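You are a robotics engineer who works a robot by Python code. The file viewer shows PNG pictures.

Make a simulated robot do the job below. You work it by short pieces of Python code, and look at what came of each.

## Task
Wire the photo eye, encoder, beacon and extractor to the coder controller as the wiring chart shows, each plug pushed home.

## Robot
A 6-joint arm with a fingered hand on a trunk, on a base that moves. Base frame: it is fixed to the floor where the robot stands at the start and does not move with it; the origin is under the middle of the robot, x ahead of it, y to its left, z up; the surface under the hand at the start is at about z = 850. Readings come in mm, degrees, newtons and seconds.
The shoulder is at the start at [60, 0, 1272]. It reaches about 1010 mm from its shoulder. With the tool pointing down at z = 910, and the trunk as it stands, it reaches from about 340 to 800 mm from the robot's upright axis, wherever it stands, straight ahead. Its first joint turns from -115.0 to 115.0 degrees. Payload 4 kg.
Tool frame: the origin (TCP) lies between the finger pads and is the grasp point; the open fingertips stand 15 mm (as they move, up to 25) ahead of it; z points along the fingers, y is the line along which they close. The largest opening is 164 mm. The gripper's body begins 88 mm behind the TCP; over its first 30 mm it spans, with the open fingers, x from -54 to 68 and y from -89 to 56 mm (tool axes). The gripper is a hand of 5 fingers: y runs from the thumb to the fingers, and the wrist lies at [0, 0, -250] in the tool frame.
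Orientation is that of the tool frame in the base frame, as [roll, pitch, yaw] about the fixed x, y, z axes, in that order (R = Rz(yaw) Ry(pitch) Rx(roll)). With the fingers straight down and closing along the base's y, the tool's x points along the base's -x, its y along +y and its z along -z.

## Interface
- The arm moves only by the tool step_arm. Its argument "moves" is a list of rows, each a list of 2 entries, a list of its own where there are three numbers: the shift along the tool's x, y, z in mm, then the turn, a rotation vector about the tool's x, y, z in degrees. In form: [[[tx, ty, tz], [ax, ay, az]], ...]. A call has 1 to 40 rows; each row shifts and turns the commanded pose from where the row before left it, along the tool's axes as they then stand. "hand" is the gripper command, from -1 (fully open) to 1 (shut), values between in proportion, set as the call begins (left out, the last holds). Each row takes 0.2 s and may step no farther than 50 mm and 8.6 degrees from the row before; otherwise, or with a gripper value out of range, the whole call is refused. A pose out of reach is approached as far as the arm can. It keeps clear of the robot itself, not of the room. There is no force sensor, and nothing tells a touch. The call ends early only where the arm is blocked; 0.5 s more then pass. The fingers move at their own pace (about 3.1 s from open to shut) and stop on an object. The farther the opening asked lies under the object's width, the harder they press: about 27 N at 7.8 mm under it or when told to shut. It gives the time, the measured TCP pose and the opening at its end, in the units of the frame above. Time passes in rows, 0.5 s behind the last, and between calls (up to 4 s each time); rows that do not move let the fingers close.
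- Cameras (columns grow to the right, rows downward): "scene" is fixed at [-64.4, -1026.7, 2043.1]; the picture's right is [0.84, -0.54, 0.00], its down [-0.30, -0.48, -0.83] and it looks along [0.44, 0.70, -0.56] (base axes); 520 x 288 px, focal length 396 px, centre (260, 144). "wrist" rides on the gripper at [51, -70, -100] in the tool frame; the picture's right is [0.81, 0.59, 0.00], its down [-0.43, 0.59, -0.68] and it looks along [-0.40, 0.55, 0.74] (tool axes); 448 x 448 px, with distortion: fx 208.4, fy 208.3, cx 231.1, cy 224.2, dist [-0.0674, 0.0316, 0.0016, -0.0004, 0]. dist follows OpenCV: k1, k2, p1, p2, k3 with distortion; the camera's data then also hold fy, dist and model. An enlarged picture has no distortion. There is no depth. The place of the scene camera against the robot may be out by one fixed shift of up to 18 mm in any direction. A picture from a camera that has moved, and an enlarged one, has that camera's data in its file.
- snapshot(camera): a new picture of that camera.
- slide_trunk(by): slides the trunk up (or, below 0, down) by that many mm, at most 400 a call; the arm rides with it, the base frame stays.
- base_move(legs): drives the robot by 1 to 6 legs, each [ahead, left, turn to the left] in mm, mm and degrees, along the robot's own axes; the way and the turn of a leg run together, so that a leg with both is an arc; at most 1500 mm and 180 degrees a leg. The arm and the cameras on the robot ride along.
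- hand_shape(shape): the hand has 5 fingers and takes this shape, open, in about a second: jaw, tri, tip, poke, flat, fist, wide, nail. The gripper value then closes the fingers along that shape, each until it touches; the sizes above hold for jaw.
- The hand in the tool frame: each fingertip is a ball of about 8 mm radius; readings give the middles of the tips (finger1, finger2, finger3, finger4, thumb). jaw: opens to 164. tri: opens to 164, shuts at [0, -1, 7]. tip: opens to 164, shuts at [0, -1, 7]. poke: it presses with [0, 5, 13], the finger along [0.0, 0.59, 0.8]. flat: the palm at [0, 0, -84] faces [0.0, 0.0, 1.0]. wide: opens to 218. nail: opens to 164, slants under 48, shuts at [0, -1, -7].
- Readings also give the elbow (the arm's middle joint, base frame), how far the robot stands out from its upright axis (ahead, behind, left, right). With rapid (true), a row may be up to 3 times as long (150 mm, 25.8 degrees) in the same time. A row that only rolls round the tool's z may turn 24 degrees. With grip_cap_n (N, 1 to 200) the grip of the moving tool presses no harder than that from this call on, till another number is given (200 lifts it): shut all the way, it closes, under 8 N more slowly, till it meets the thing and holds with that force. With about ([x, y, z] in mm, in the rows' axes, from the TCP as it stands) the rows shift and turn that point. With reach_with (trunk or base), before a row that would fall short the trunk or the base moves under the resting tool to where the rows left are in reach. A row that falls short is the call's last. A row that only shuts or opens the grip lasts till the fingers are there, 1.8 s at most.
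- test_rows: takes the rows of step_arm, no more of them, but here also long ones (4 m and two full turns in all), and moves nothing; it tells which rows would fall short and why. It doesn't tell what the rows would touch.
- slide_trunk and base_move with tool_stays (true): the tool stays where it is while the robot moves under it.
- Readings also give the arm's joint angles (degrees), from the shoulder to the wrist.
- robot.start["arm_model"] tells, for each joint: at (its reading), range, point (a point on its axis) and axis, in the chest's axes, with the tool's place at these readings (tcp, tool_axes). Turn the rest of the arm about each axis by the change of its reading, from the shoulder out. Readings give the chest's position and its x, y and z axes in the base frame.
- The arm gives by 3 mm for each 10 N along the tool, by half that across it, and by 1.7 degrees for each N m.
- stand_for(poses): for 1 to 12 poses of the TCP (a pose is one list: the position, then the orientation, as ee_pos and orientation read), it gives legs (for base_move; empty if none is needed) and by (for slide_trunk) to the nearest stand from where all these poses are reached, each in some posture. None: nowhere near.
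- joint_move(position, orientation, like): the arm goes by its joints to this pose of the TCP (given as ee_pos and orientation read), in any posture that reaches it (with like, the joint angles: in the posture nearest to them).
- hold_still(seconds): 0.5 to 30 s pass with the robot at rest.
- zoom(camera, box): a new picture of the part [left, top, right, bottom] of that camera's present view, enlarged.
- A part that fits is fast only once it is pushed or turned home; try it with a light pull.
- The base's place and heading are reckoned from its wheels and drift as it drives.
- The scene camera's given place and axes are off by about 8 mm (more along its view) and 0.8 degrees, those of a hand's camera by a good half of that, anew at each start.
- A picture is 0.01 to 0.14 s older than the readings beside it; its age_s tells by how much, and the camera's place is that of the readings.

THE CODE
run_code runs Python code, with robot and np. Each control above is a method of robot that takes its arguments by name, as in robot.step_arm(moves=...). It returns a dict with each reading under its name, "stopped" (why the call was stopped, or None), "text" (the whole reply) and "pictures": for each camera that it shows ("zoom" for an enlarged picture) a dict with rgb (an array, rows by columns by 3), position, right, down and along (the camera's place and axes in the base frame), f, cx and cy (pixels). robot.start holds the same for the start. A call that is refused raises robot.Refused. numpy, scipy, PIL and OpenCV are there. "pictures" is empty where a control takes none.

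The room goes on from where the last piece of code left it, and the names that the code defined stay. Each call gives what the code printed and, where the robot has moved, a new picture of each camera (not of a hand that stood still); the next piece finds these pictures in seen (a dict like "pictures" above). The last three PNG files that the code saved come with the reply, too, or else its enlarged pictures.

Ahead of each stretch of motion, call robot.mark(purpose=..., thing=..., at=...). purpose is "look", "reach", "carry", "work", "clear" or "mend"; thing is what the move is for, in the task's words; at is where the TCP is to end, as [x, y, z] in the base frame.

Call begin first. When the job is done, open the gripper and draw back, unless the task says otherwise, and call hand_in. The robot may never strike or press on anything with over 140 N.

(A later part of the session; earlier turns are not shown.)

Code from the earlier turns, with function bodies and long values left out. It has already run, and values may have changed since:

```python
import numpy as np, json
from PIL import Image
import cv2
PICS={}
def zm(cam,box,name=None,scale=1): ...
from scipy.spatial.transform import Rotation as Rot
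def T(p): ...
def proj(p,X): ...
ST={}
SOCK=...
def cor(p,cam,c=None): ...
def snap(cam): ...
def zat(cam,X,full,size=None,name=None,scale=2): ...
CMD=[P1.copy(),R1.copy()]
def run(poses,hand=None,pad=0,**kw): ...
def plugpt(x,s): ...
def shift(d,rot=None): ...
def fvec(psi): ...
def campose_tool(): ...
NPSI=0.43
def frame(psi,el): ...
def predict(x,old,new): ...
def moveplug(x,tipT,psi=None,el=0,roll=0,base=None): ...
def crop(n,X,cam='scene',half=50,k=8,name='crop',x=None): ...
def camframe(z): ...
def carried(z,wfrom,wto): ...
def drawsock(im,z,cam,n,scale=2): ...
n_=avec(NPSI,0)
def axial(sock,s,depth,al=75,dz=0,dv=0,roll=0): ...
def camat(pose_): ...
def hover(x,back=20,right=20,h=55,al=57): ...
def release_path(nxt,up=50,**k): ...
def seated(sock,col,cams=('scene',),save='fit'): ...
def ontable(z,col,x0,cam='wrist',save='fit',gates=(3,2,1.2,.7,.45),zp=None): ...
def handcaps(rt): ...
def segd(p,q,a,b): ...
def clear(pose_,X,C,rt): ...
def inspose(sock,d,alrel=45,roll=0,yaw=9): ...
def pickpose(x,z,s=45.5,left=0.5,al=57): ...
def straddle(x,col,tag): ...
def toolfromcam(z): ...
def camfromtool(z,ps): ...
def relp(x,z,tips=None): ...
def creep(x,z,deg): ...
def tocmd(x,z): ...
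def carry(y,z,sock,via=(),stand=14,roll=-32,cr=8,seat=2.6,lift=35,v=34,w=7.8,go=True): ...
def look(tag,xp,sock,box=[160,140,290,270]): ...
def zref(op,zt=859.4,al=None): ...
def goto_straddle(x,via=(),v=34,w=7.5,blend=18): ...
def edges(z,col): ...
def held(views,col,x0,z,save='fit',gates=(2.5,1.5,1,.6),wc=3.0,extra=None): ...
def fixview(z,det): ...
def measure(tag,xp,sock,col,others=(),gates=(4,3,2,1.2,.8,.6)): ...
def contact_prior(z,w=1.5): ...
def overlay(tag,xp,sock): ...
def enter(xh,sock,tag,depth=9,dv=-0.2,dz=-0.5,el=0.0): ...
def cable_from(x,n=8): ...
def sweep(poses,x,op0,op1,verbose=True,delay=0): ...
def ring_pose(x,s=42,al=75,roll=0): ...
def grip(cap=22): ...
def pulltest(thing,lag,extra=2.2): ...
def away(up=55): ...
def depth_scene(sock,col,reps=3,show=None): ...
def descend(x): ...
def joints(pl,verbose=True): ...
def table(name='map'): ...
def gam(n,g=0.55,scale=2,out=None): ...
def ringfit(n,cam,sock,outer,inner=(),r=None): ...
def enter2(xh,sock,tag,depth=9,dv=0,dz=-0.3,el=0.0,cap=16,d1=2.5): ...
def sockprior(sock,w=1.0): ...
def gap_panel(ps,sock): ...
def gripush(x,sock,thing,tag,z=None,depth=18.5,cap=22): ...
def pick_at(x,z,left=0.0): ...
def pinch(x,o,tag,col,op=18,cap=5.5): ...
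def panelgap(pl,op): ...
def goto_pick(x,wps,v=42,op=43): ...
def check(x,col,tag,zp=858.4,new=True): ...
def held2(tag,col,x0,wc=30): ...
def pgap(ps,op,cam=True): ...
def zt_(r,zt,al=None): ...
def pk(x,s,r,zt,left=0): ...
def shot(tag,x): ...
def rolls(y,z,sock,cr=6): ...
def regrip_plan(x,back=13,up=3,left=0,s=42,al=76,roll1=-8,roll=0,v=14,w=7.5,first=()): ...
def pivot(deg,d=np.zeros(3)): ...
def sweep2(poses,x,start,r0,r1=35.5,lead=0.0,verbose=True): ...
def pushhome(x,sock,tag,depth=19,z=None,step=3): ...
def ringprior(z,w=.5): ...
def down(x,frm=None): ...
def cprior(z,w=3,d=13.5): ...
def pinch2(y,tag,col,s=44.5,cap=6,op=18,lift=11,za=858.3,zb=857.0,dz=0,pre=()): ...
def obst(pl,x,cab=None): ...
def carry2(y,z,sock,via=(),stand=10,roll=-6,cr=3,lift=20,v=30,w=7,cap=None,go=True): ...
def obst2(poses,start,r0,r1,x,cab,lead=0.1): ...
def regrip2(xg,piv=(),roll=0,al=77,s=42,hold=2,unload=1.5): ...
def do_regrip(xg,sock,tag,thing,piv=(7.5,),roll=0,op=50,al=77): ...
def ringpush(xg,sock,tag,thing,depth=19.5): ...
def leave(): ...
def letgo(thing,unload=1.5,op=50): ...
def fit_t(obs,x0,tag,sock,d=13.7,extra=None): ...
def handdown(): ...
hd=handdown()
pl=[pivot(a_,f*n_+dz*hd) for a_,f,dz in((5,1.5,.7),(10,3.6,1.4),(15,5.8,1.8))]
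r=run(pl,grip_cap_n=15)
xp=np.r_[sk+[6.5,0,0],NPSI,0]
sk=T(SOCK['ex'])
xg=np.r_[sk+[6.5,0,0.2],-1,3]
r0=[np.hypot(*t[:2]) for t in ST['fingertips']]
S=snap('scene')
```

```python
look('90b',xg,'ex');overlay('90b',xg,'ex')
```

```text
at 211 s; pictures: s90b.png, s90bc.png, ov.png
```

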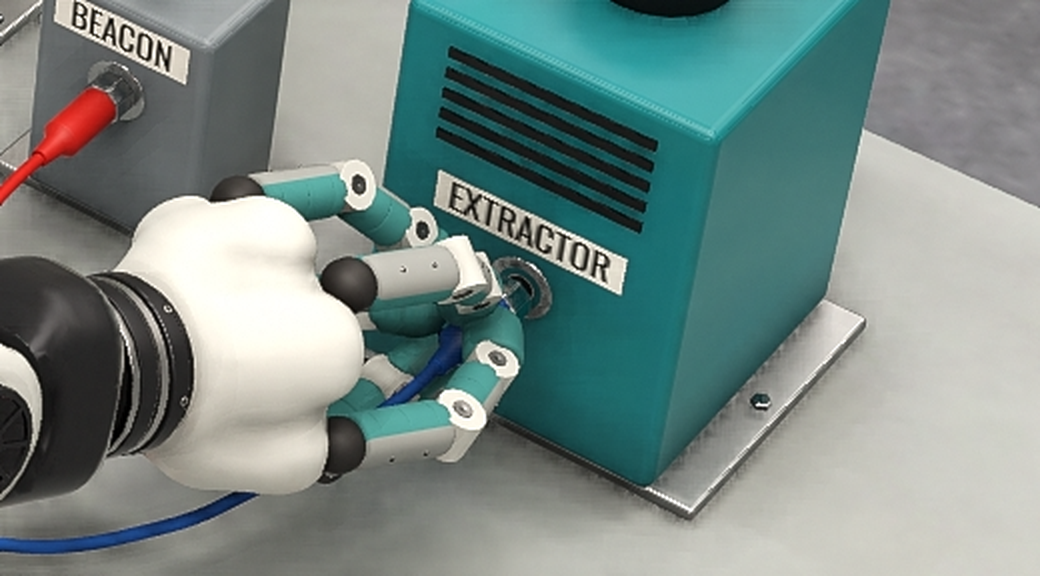

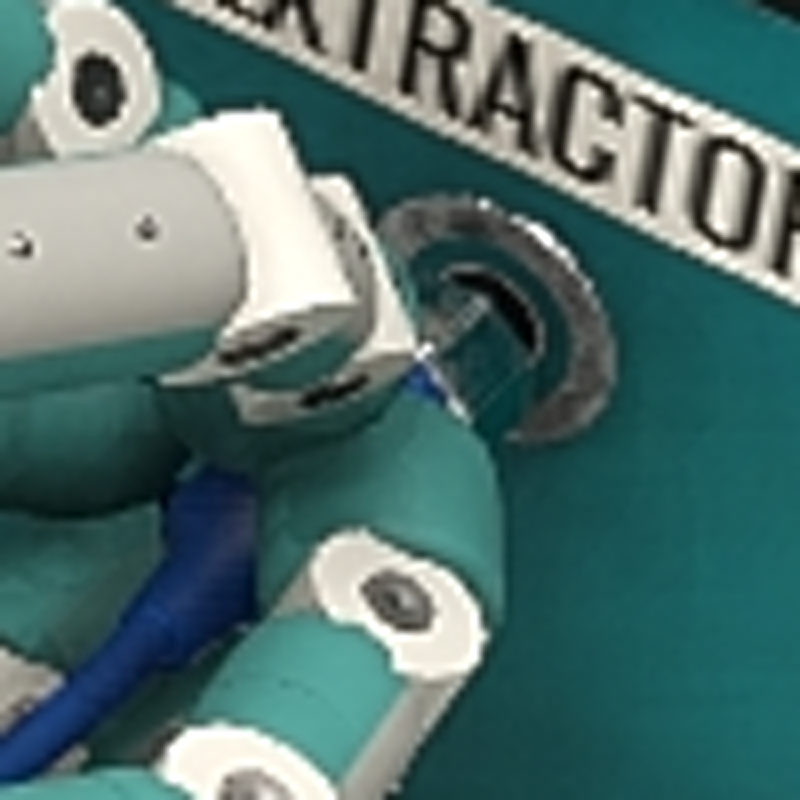

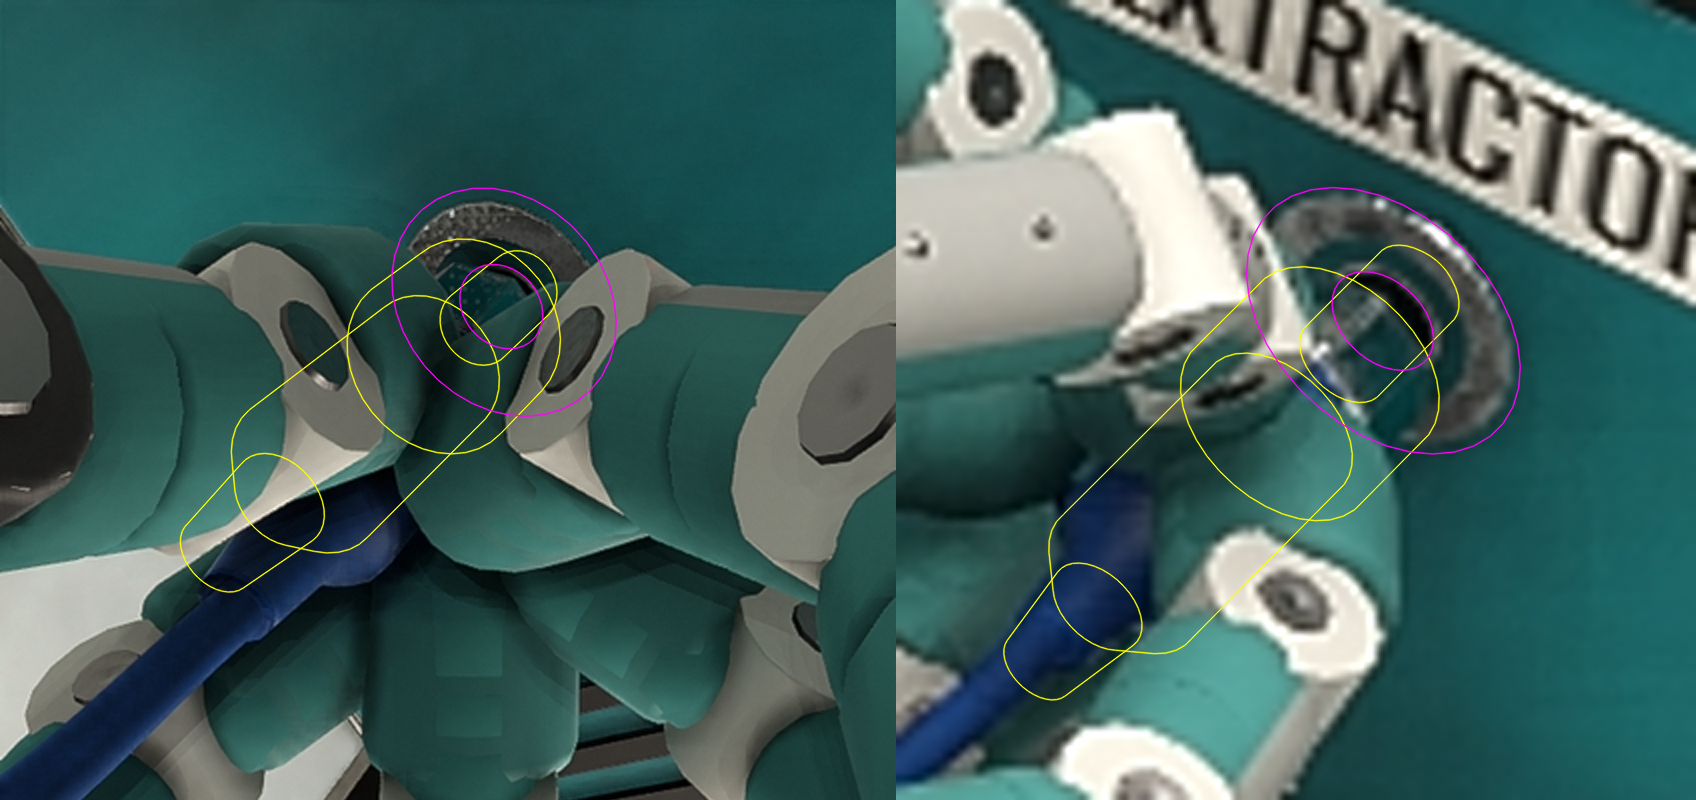

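```python
do_regrip(xg,'ex','91','blue plug in the extractor',piv=(),roll=-8)
```

```text
t 211.6 stopped None err [-1.11 -1.06  0.57] rot [-0.19 -0.01 -0.19] open 18.6 q [20.1, 71.6, 0.0, 80.9, -26.3, -47.4, 9.2]
t 212.6 stopped None err [-0.91 -0.7   0.77] rot [-0.19 -0.01 -0.09] open 49.6 q [20.1, 71.6, 0.0, 80.9, -26.2, -47.5, 9.2]
[[31.2, -10.0, 6.7], [18.8, 27.6, 7.2], [-20.0, 26.1, 6.5], [-32.9, -11.0, 7.8], [-0.2, -32.4, 7.0]]
t 214.7 stopped None err [-1.72 -1.78  0.45] rot [ 0.08 -0.15 -0.1 ] open 48.6 q [26.2, 78.9, 0.0, 69.8, -49.7, -54.7, 51.8]
[[31.2, -10.0, 6.7], [18.8, 27.6, 7.2], [-18.5, 27.2, 6.4], [-31.8, -11.0, 8.1], [-0.1, -32.5, 7.3]]
at 216 s; pictures: scene, wrist, s91.png, s91c.png, ov.png
```

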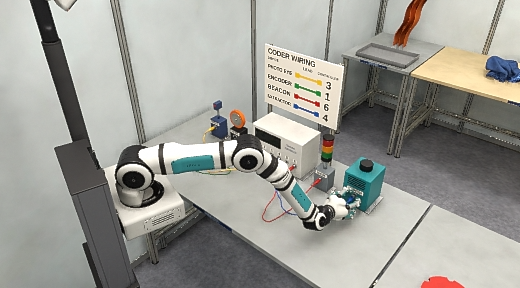

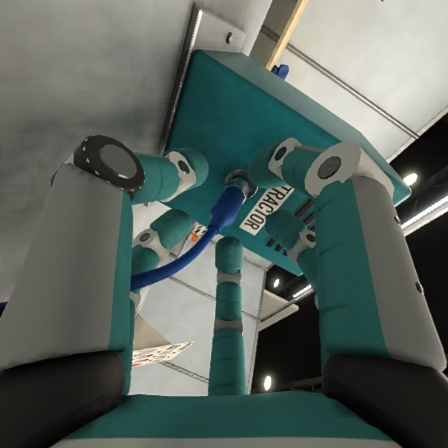

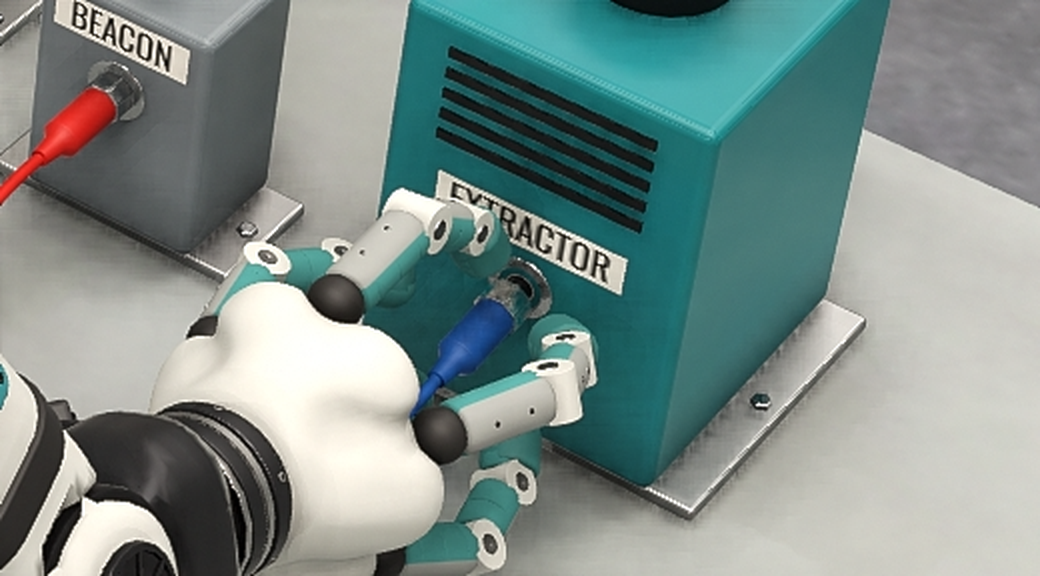

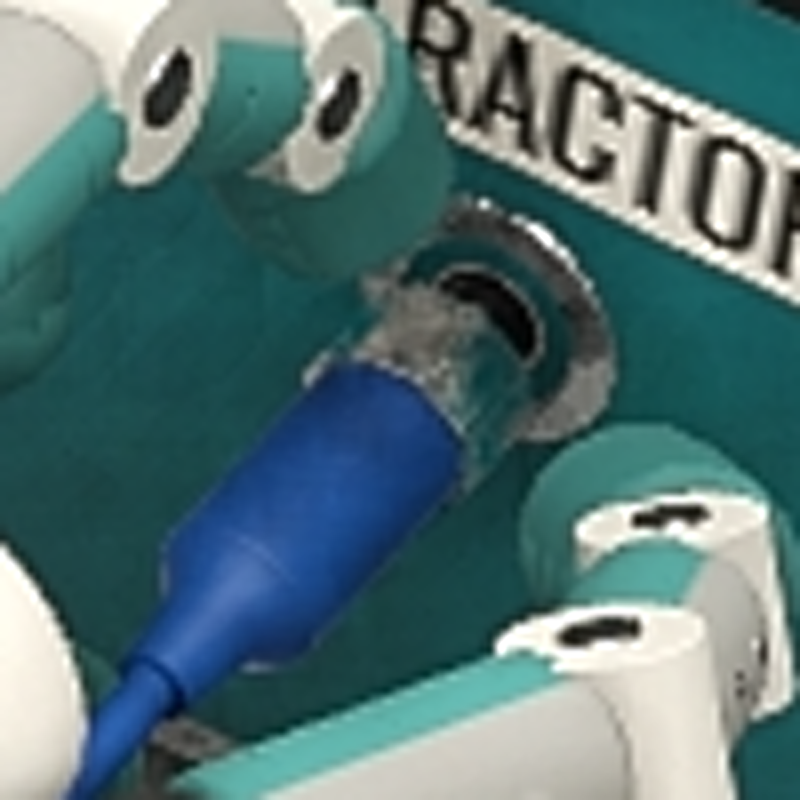

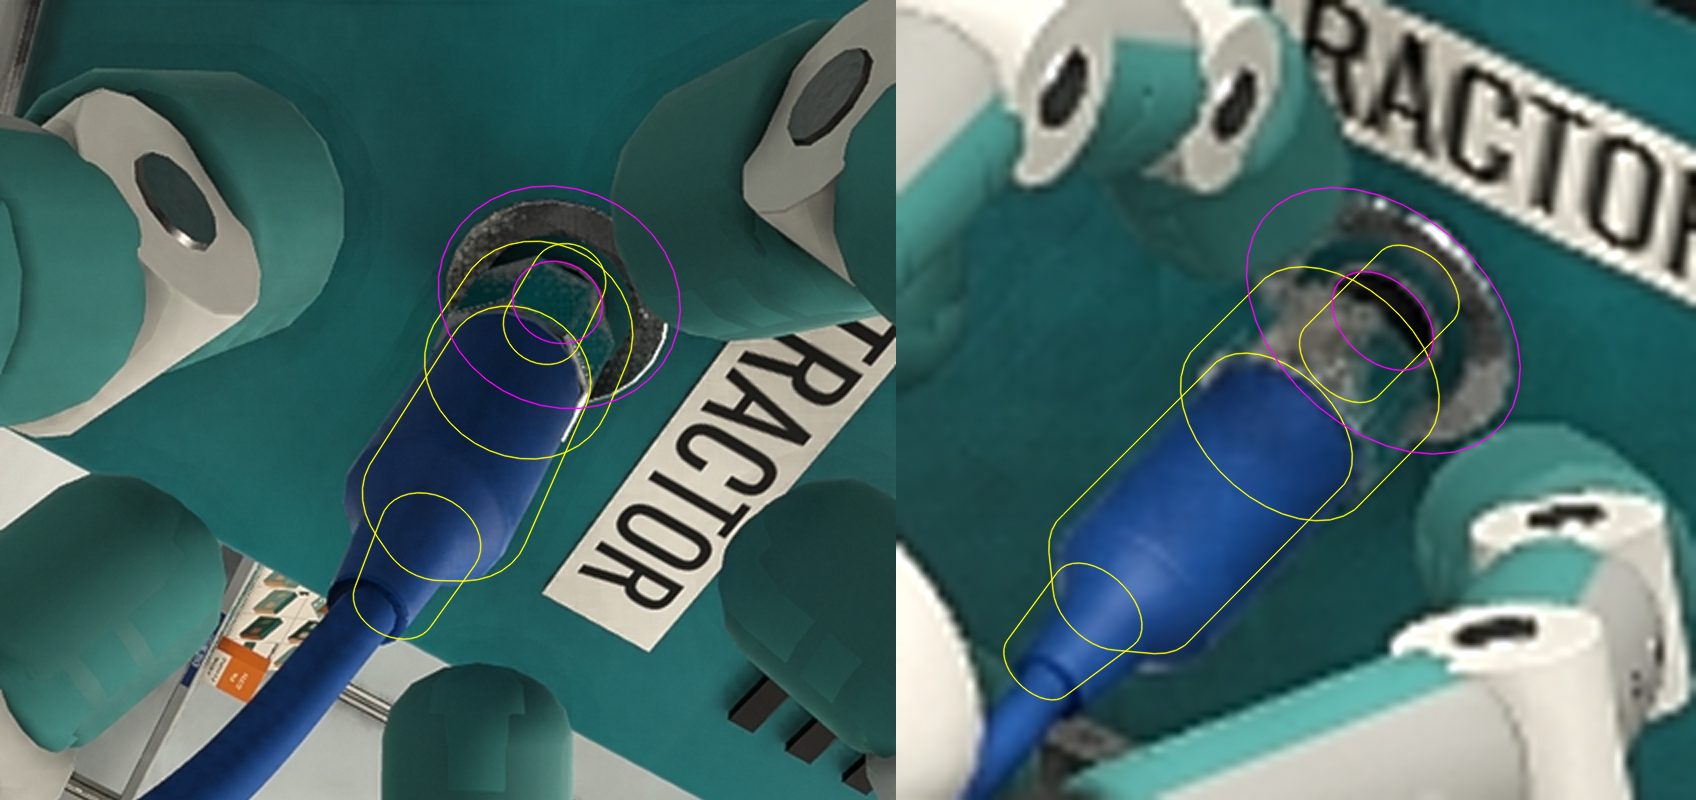

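```python
xg=np.r_[sk+[6.5,0,0.2],0,4]
r=ringpush(xg,'ex','92','blue plug in the extractor')
```

```text
218.5 11.6 [[13.0, -4.5, 6.9], [7.2, 9.4, 7.2], [-7.4, 11.4, 7.1], [-15.1, -4.5, 6.9], [-0.1, -16.2, 6.3]]
finger gap at the end [12.4 10.2 12.4 17.4 17.5]
t 220.0 stopped None err [-4.87 -1.72  0.55] rot [0.29 0.04 0.04] open 13.0 q [25.7, 77.3, 0.0, 68.9, -53.4, -49.4, 55.5]
[[12.3, -5.0, 5.5], [5.5, 7.5, 5.3], [-6.6, 10.1, 7.5], [-15.2, -4.2, 7.3], [0.4, -15.0, 6.4]]
at 220 s; pictures: scene, wrist, s92.png, s92c.png, ov.png
```

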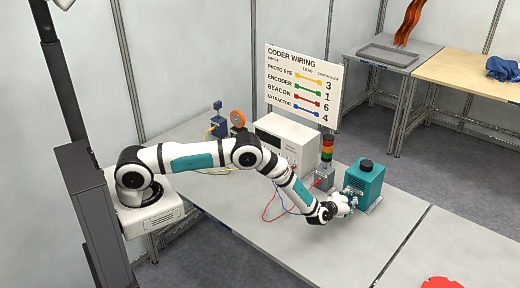

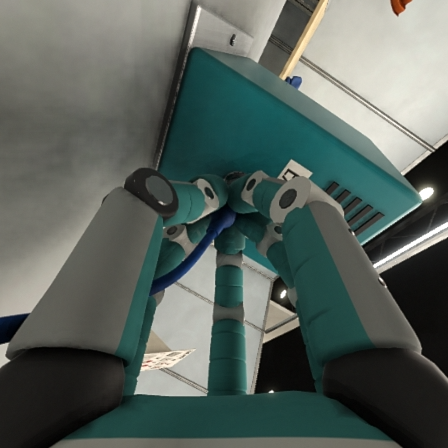

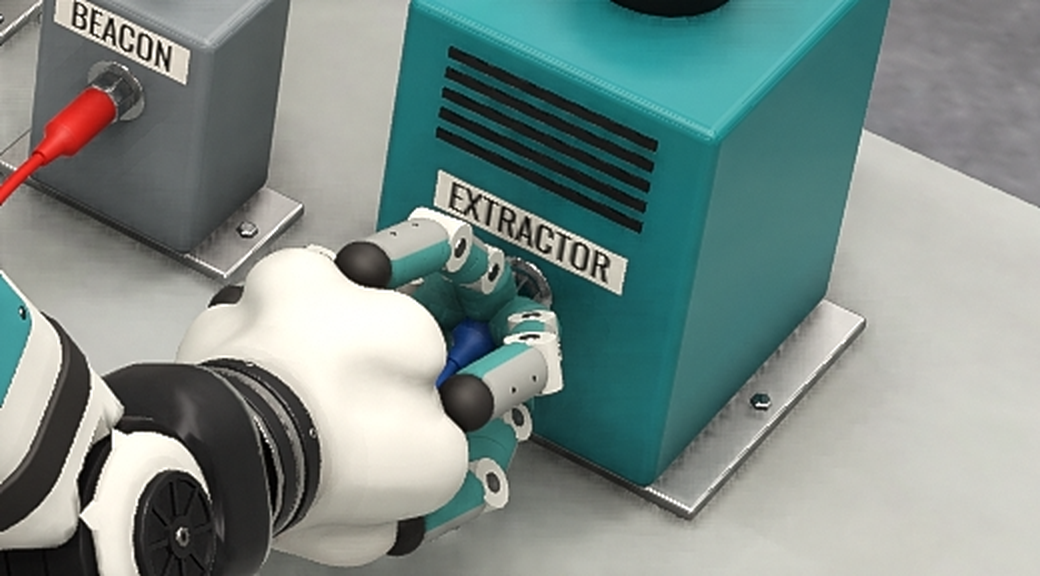

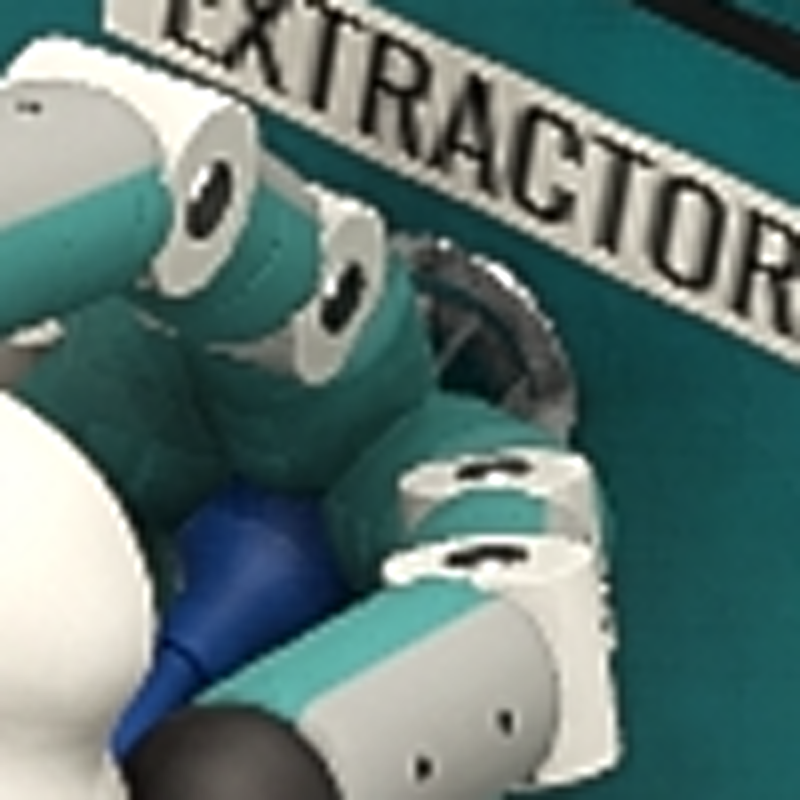

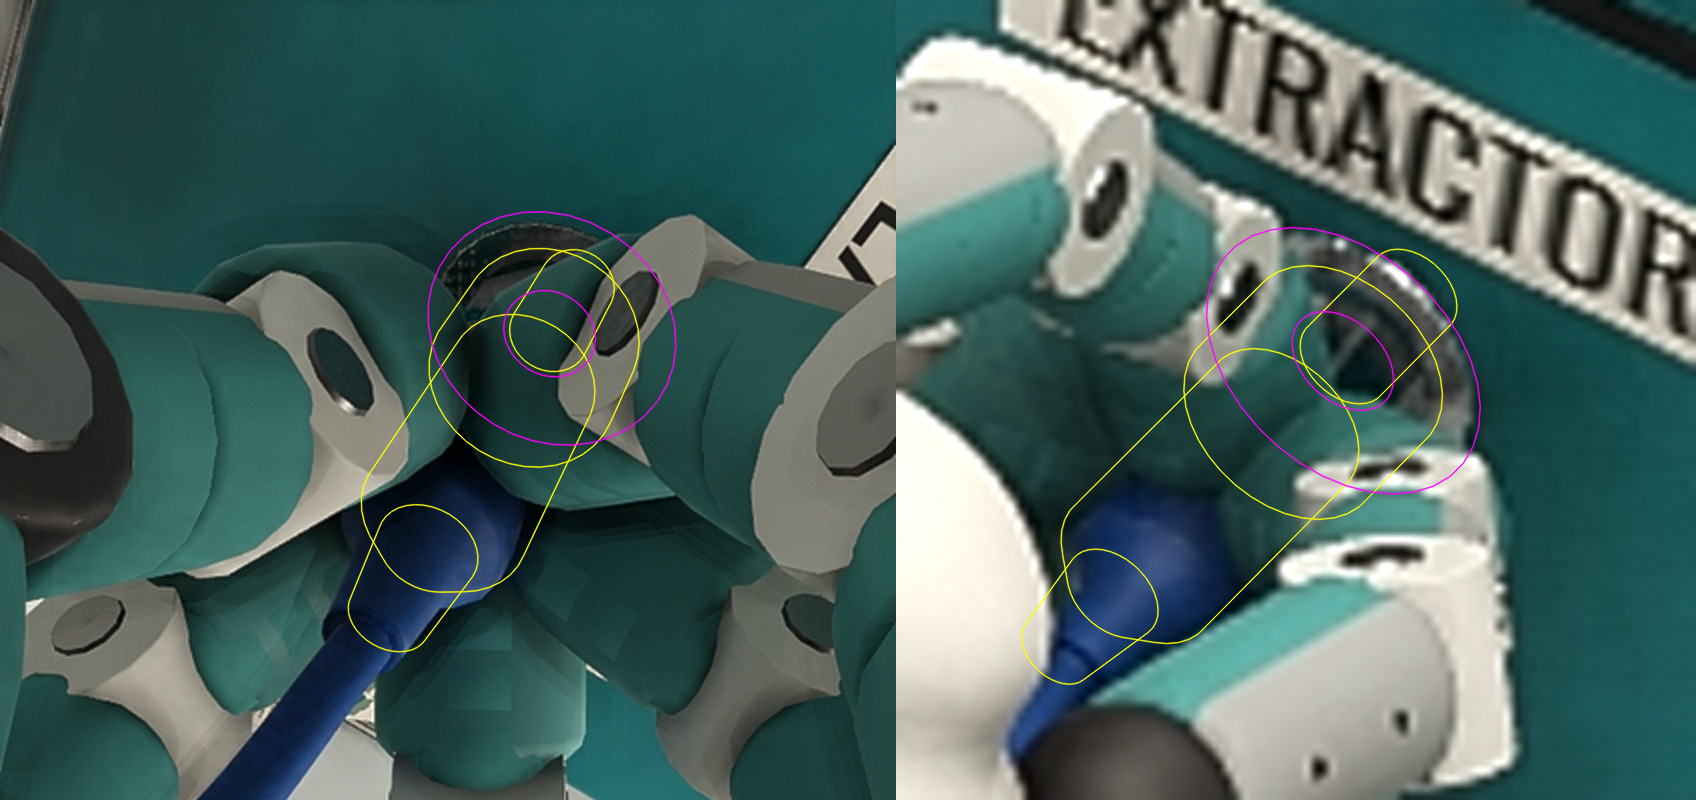

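```python
robot.mark(purpose='work',thing='blue plug in the extractor, push home',at=(CMD[0]+2*n_).tolist())
r=run([shift(2*n_)]);print(r['fingertips'])
xp=np.r_[sk+[13,0,0],NPSI,0];look('93',xp,'ex');overlay('93',xp,'ex')
a=PICS['s92c']['rgb'];b=PICS['s93c']['rgb']
Image.fromarray(cv2.resize(np.hstack([a,b]),None,fx=2,fy=2,interpolation=cv2.INTER_CUBIC)).save('cmp.png')
```

```text
t 220.3 stopped None err [-7.52 -1.13  0.55] rot [ 0.29  0.04 -0.06] open 13.0 q [25.5, 77.4, 0.0, 68.7, -53.3, -49.3, 55.6]
[[12.3, -5.0, 5.5], [5.5, 7.5, 5.3], [-6.6, 10.1, 7.5], [-15.2, -4.2, 7.3], [0.4, -15.0, 6.4]]
at 220 s; pictures: scene, wrist, s93c.png, ov.png, cmp.png
```

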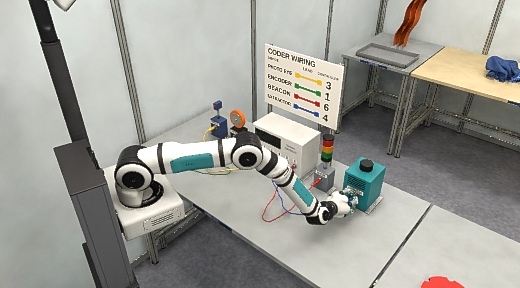

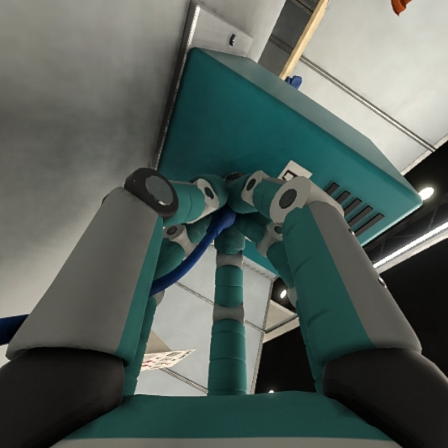

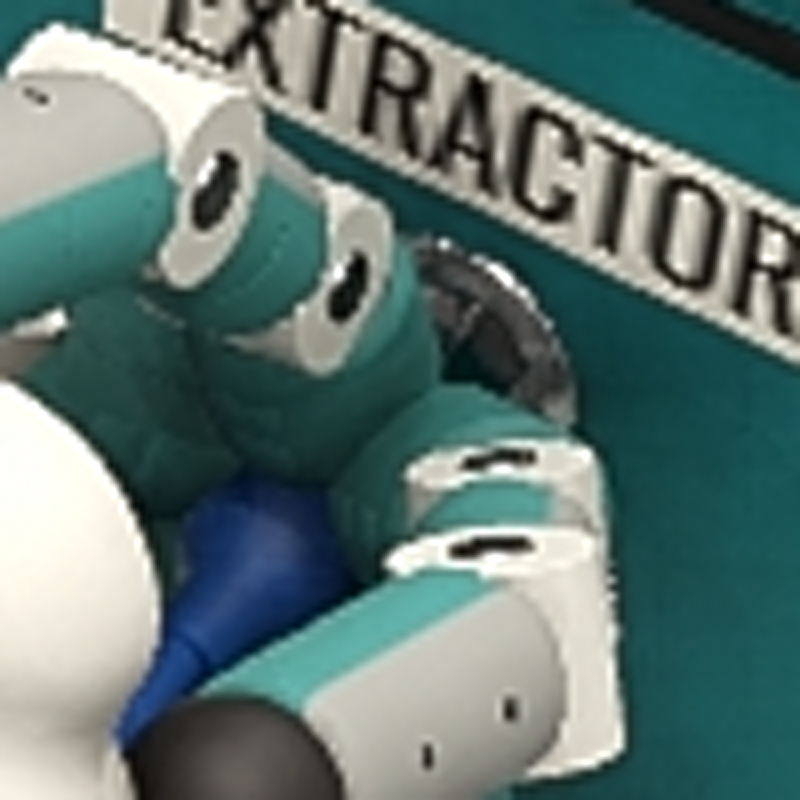

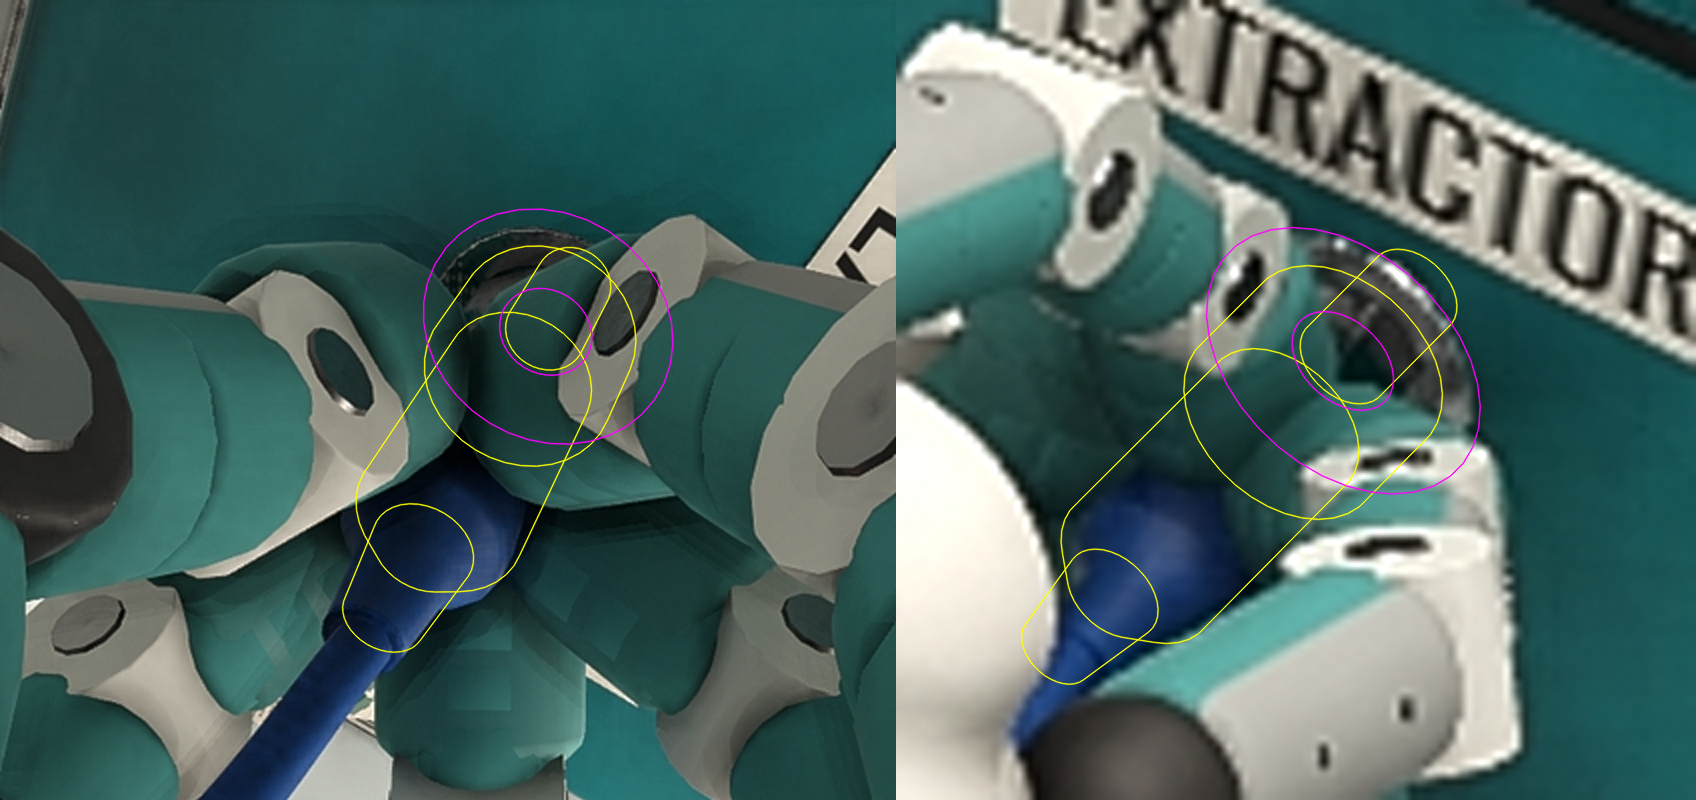

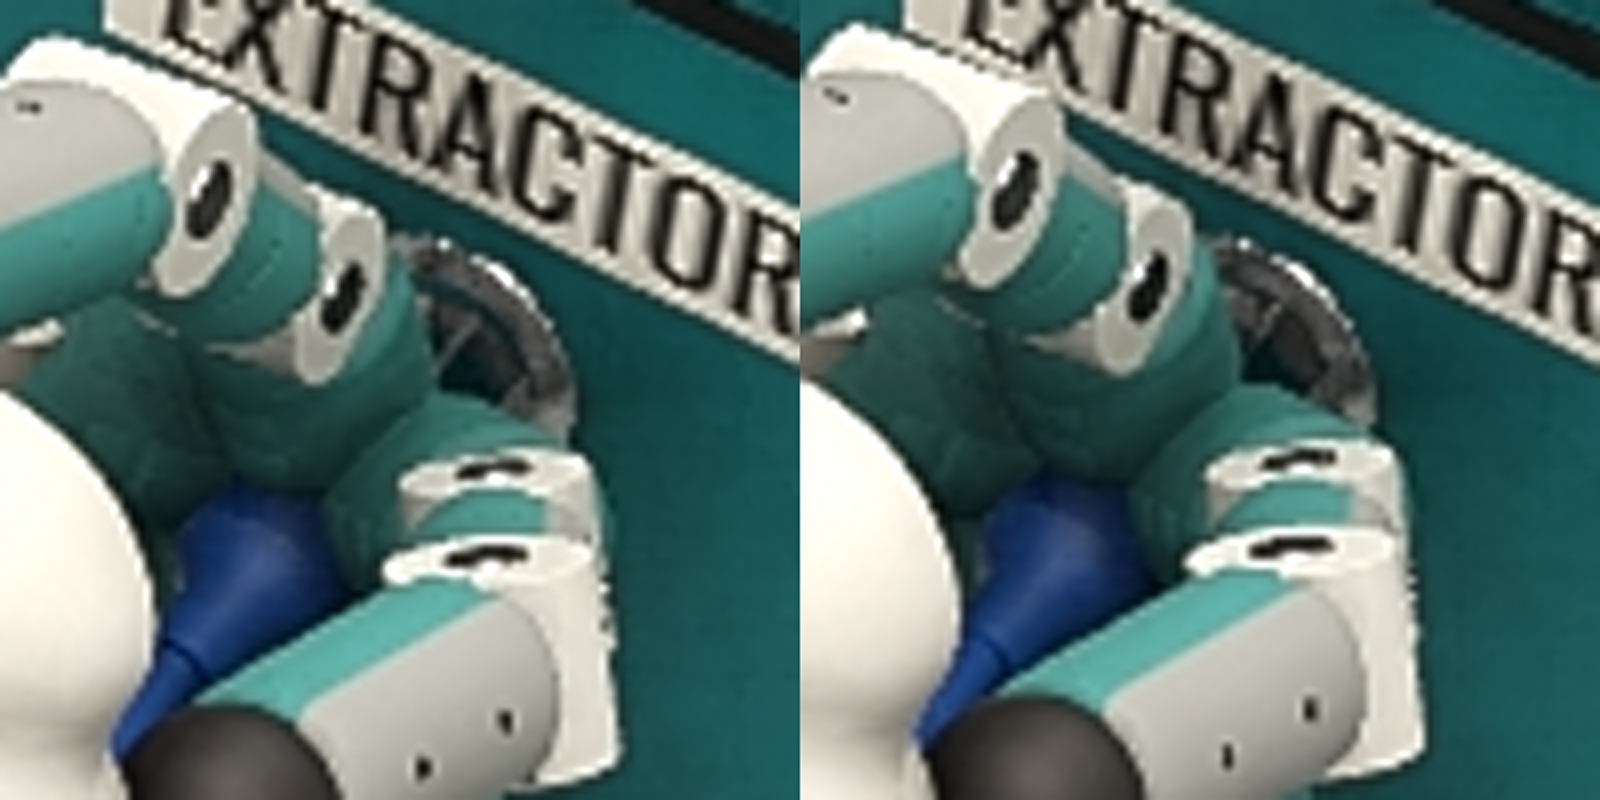

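```python
for t in ['91','92','93']:
    P,R=toolfromcam(PICS['w'+t]);print(t,T(P),PICS['w'+t].get('age_s'))
z=zm('wrist',[160,140,290,270],'w93b',2);P,R=toolfromcam(z);print('now',T(P),'cmd',T(CMD[0]),T(P-CMD[0]))
r=robot.snapshot(camera='wrist');print(r['text'])
S=snap('scene');zat('scene',SOCK['ex'],S,name='s93b');crop('s93b',plugpt(xp,20),name='s93bc')
a=PICS['s93c']['rgb'];b=PICS['s93bc']['rgb']
Image.fromarray(cv2.resize(np.hstack([a,b]),None,fx=2,fy=2,interpolation=cv2.INTER_CUBIC)).save('cmp.png')
zc=cor(PICS['s93bc'],'scene');print((proj(zc,SOCK['ex']+n_)[0]-proj(zc,SOCK['ex'])[0])*2)
```

```text
91 [ 816.75 -435.07  921.26] 0.048
92 [ 824.3  -435.87  923.24] 0.024
93 [ 825.16 -436.36  923.63] 0.031
now [ 825.16 -436.36  923.63] cmd [ 832.07 -433.67  922.95] [-6.92 -2.69  0.68]
taken
[ 5.69 -5.71]
at 220 s; pictures: s93b.png, s93bc.png, cmp.png
```

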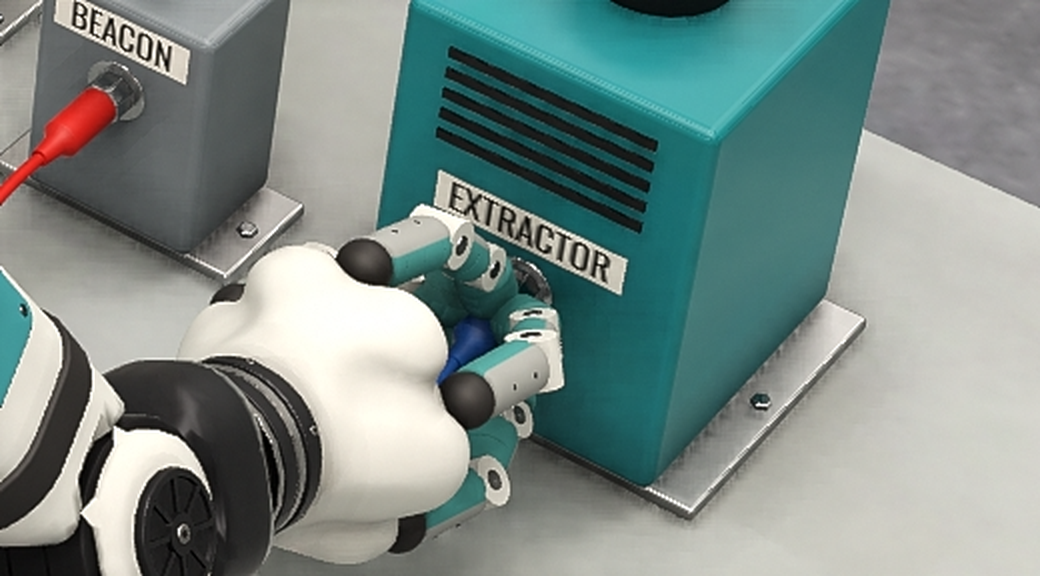

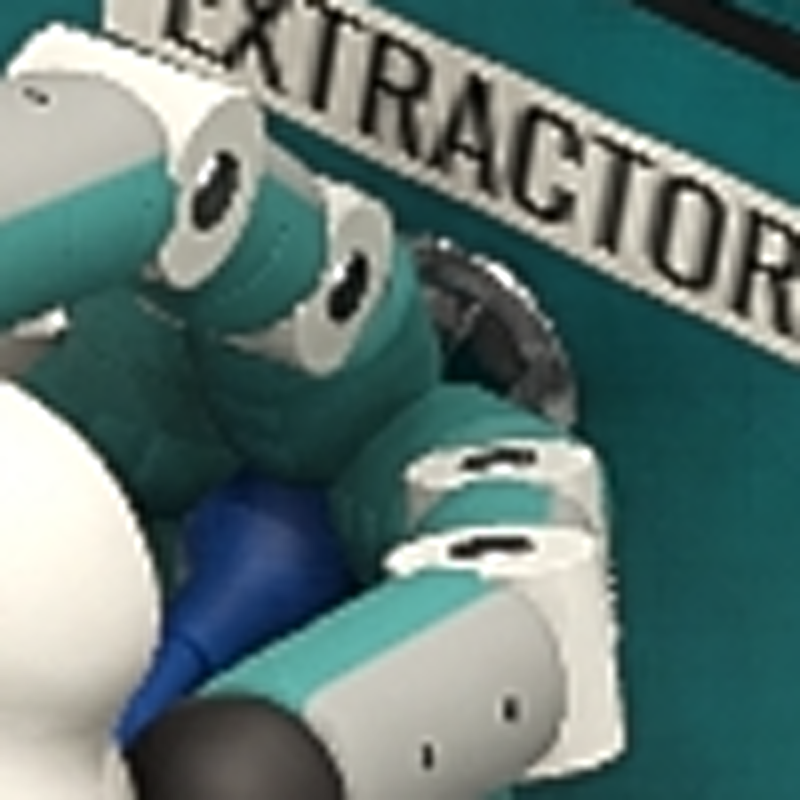

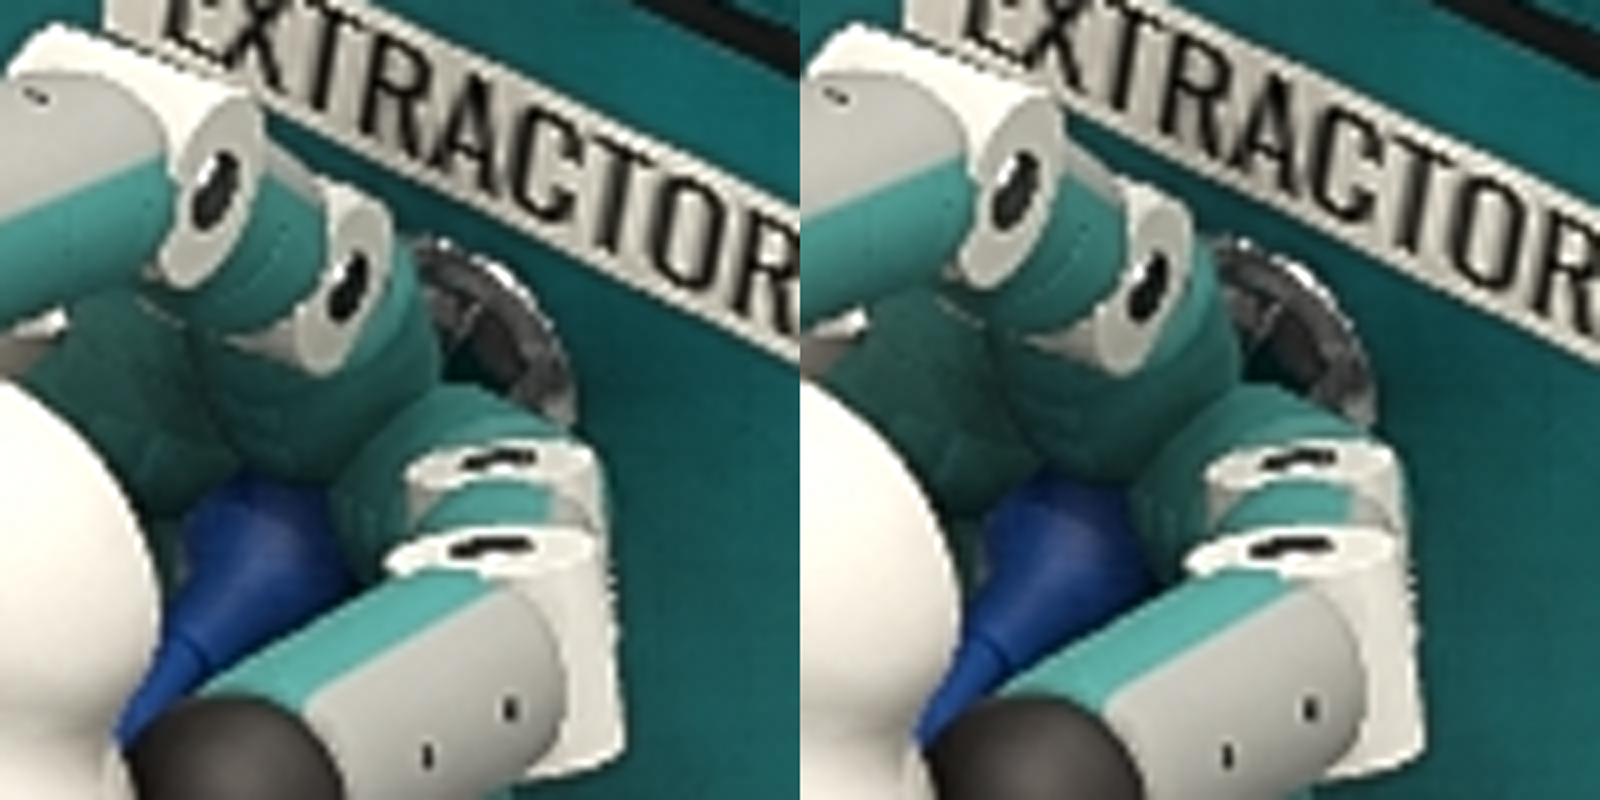

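```python
r=run([shift(1.5*n_)]);print(r['fingertips'])
look('94',xp,'ex');overlay('94',xp,'ex');P,R=toolfromcam(PICS['w94']);print('now',T(P),T(P-CMD[0]))
a=PICS['s93c']['rgb'];b=PICS['s94c']['rgb']
Image.fromarray(cv2.resize(np.hstack([a,b]),None,fx=2,fy=2,interpolation=cv2.INTER_CUBIC)).save('cmp.png')
def shiftof(a,b,box):
    l,t,r_,b_=[int(v/2) for v in box];g=lambda im:cv2.cvtColor(im,cv2.COLOR_RGB2GRAY).astype(np.float32)
    res=cv2.matchTemplate(g(b)[t-12:b_+12,l-12:r_+12],g(a)[t:b_,l:r_],cv2.TM_CCOEFF_NORMED);res=cv2.resize(res,None,fx=8,fy=8,interpolation=cv2.INTER_CUBIC)
    i=np.unravel_index(res.argmax(),res.shape);return (np.array(i[::-1])+.5)/8*2-1-24
for p,q in(('s92c','s93c'),('s93c','s94c')):
    print(p,q,'plug',shiftof(PICS[p]['rgb'],PICS[q]['rgb'],(160,600,220,690)),'finger',shiftof(PICS[p]['rgb'],PICS[q]['rgb'],(400,440,580,600)),'label',shiftof(PICS[p]['rgb'],PICS[q]['rgb'],(400,100,700,230)))
```

```text
t 220.7 stopped None err [-8.93 -1.17  0.55] rot [ 0.19  0.03 -0.16] open 13.1 q [25.5, 77.5, 0.0, 68.6, -53.3, -49.2, 55.7]
[[12.3, -5.0, 5.5], [5.5, 7.5, 5.3], [-6.6, 10.1, 7.5], [-15.2, -4.2, 7.3], [0.4, -15.0, 6.4]]
now [ 825.23 -436.43  923.65] [-8.34 -2.77  0.7 ]
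s92c s93c plug [ 3.12 -9.38] finger [ 4.88 -9.12] label [0.38 0.38]
s93c s94c plug [ 0.12 -1.12] finger [ 0.38 -0.62] label [0.38 0.38]
at 221 s; pictures: scene, wrist, s94c.png, ov.png, cmp.png
```

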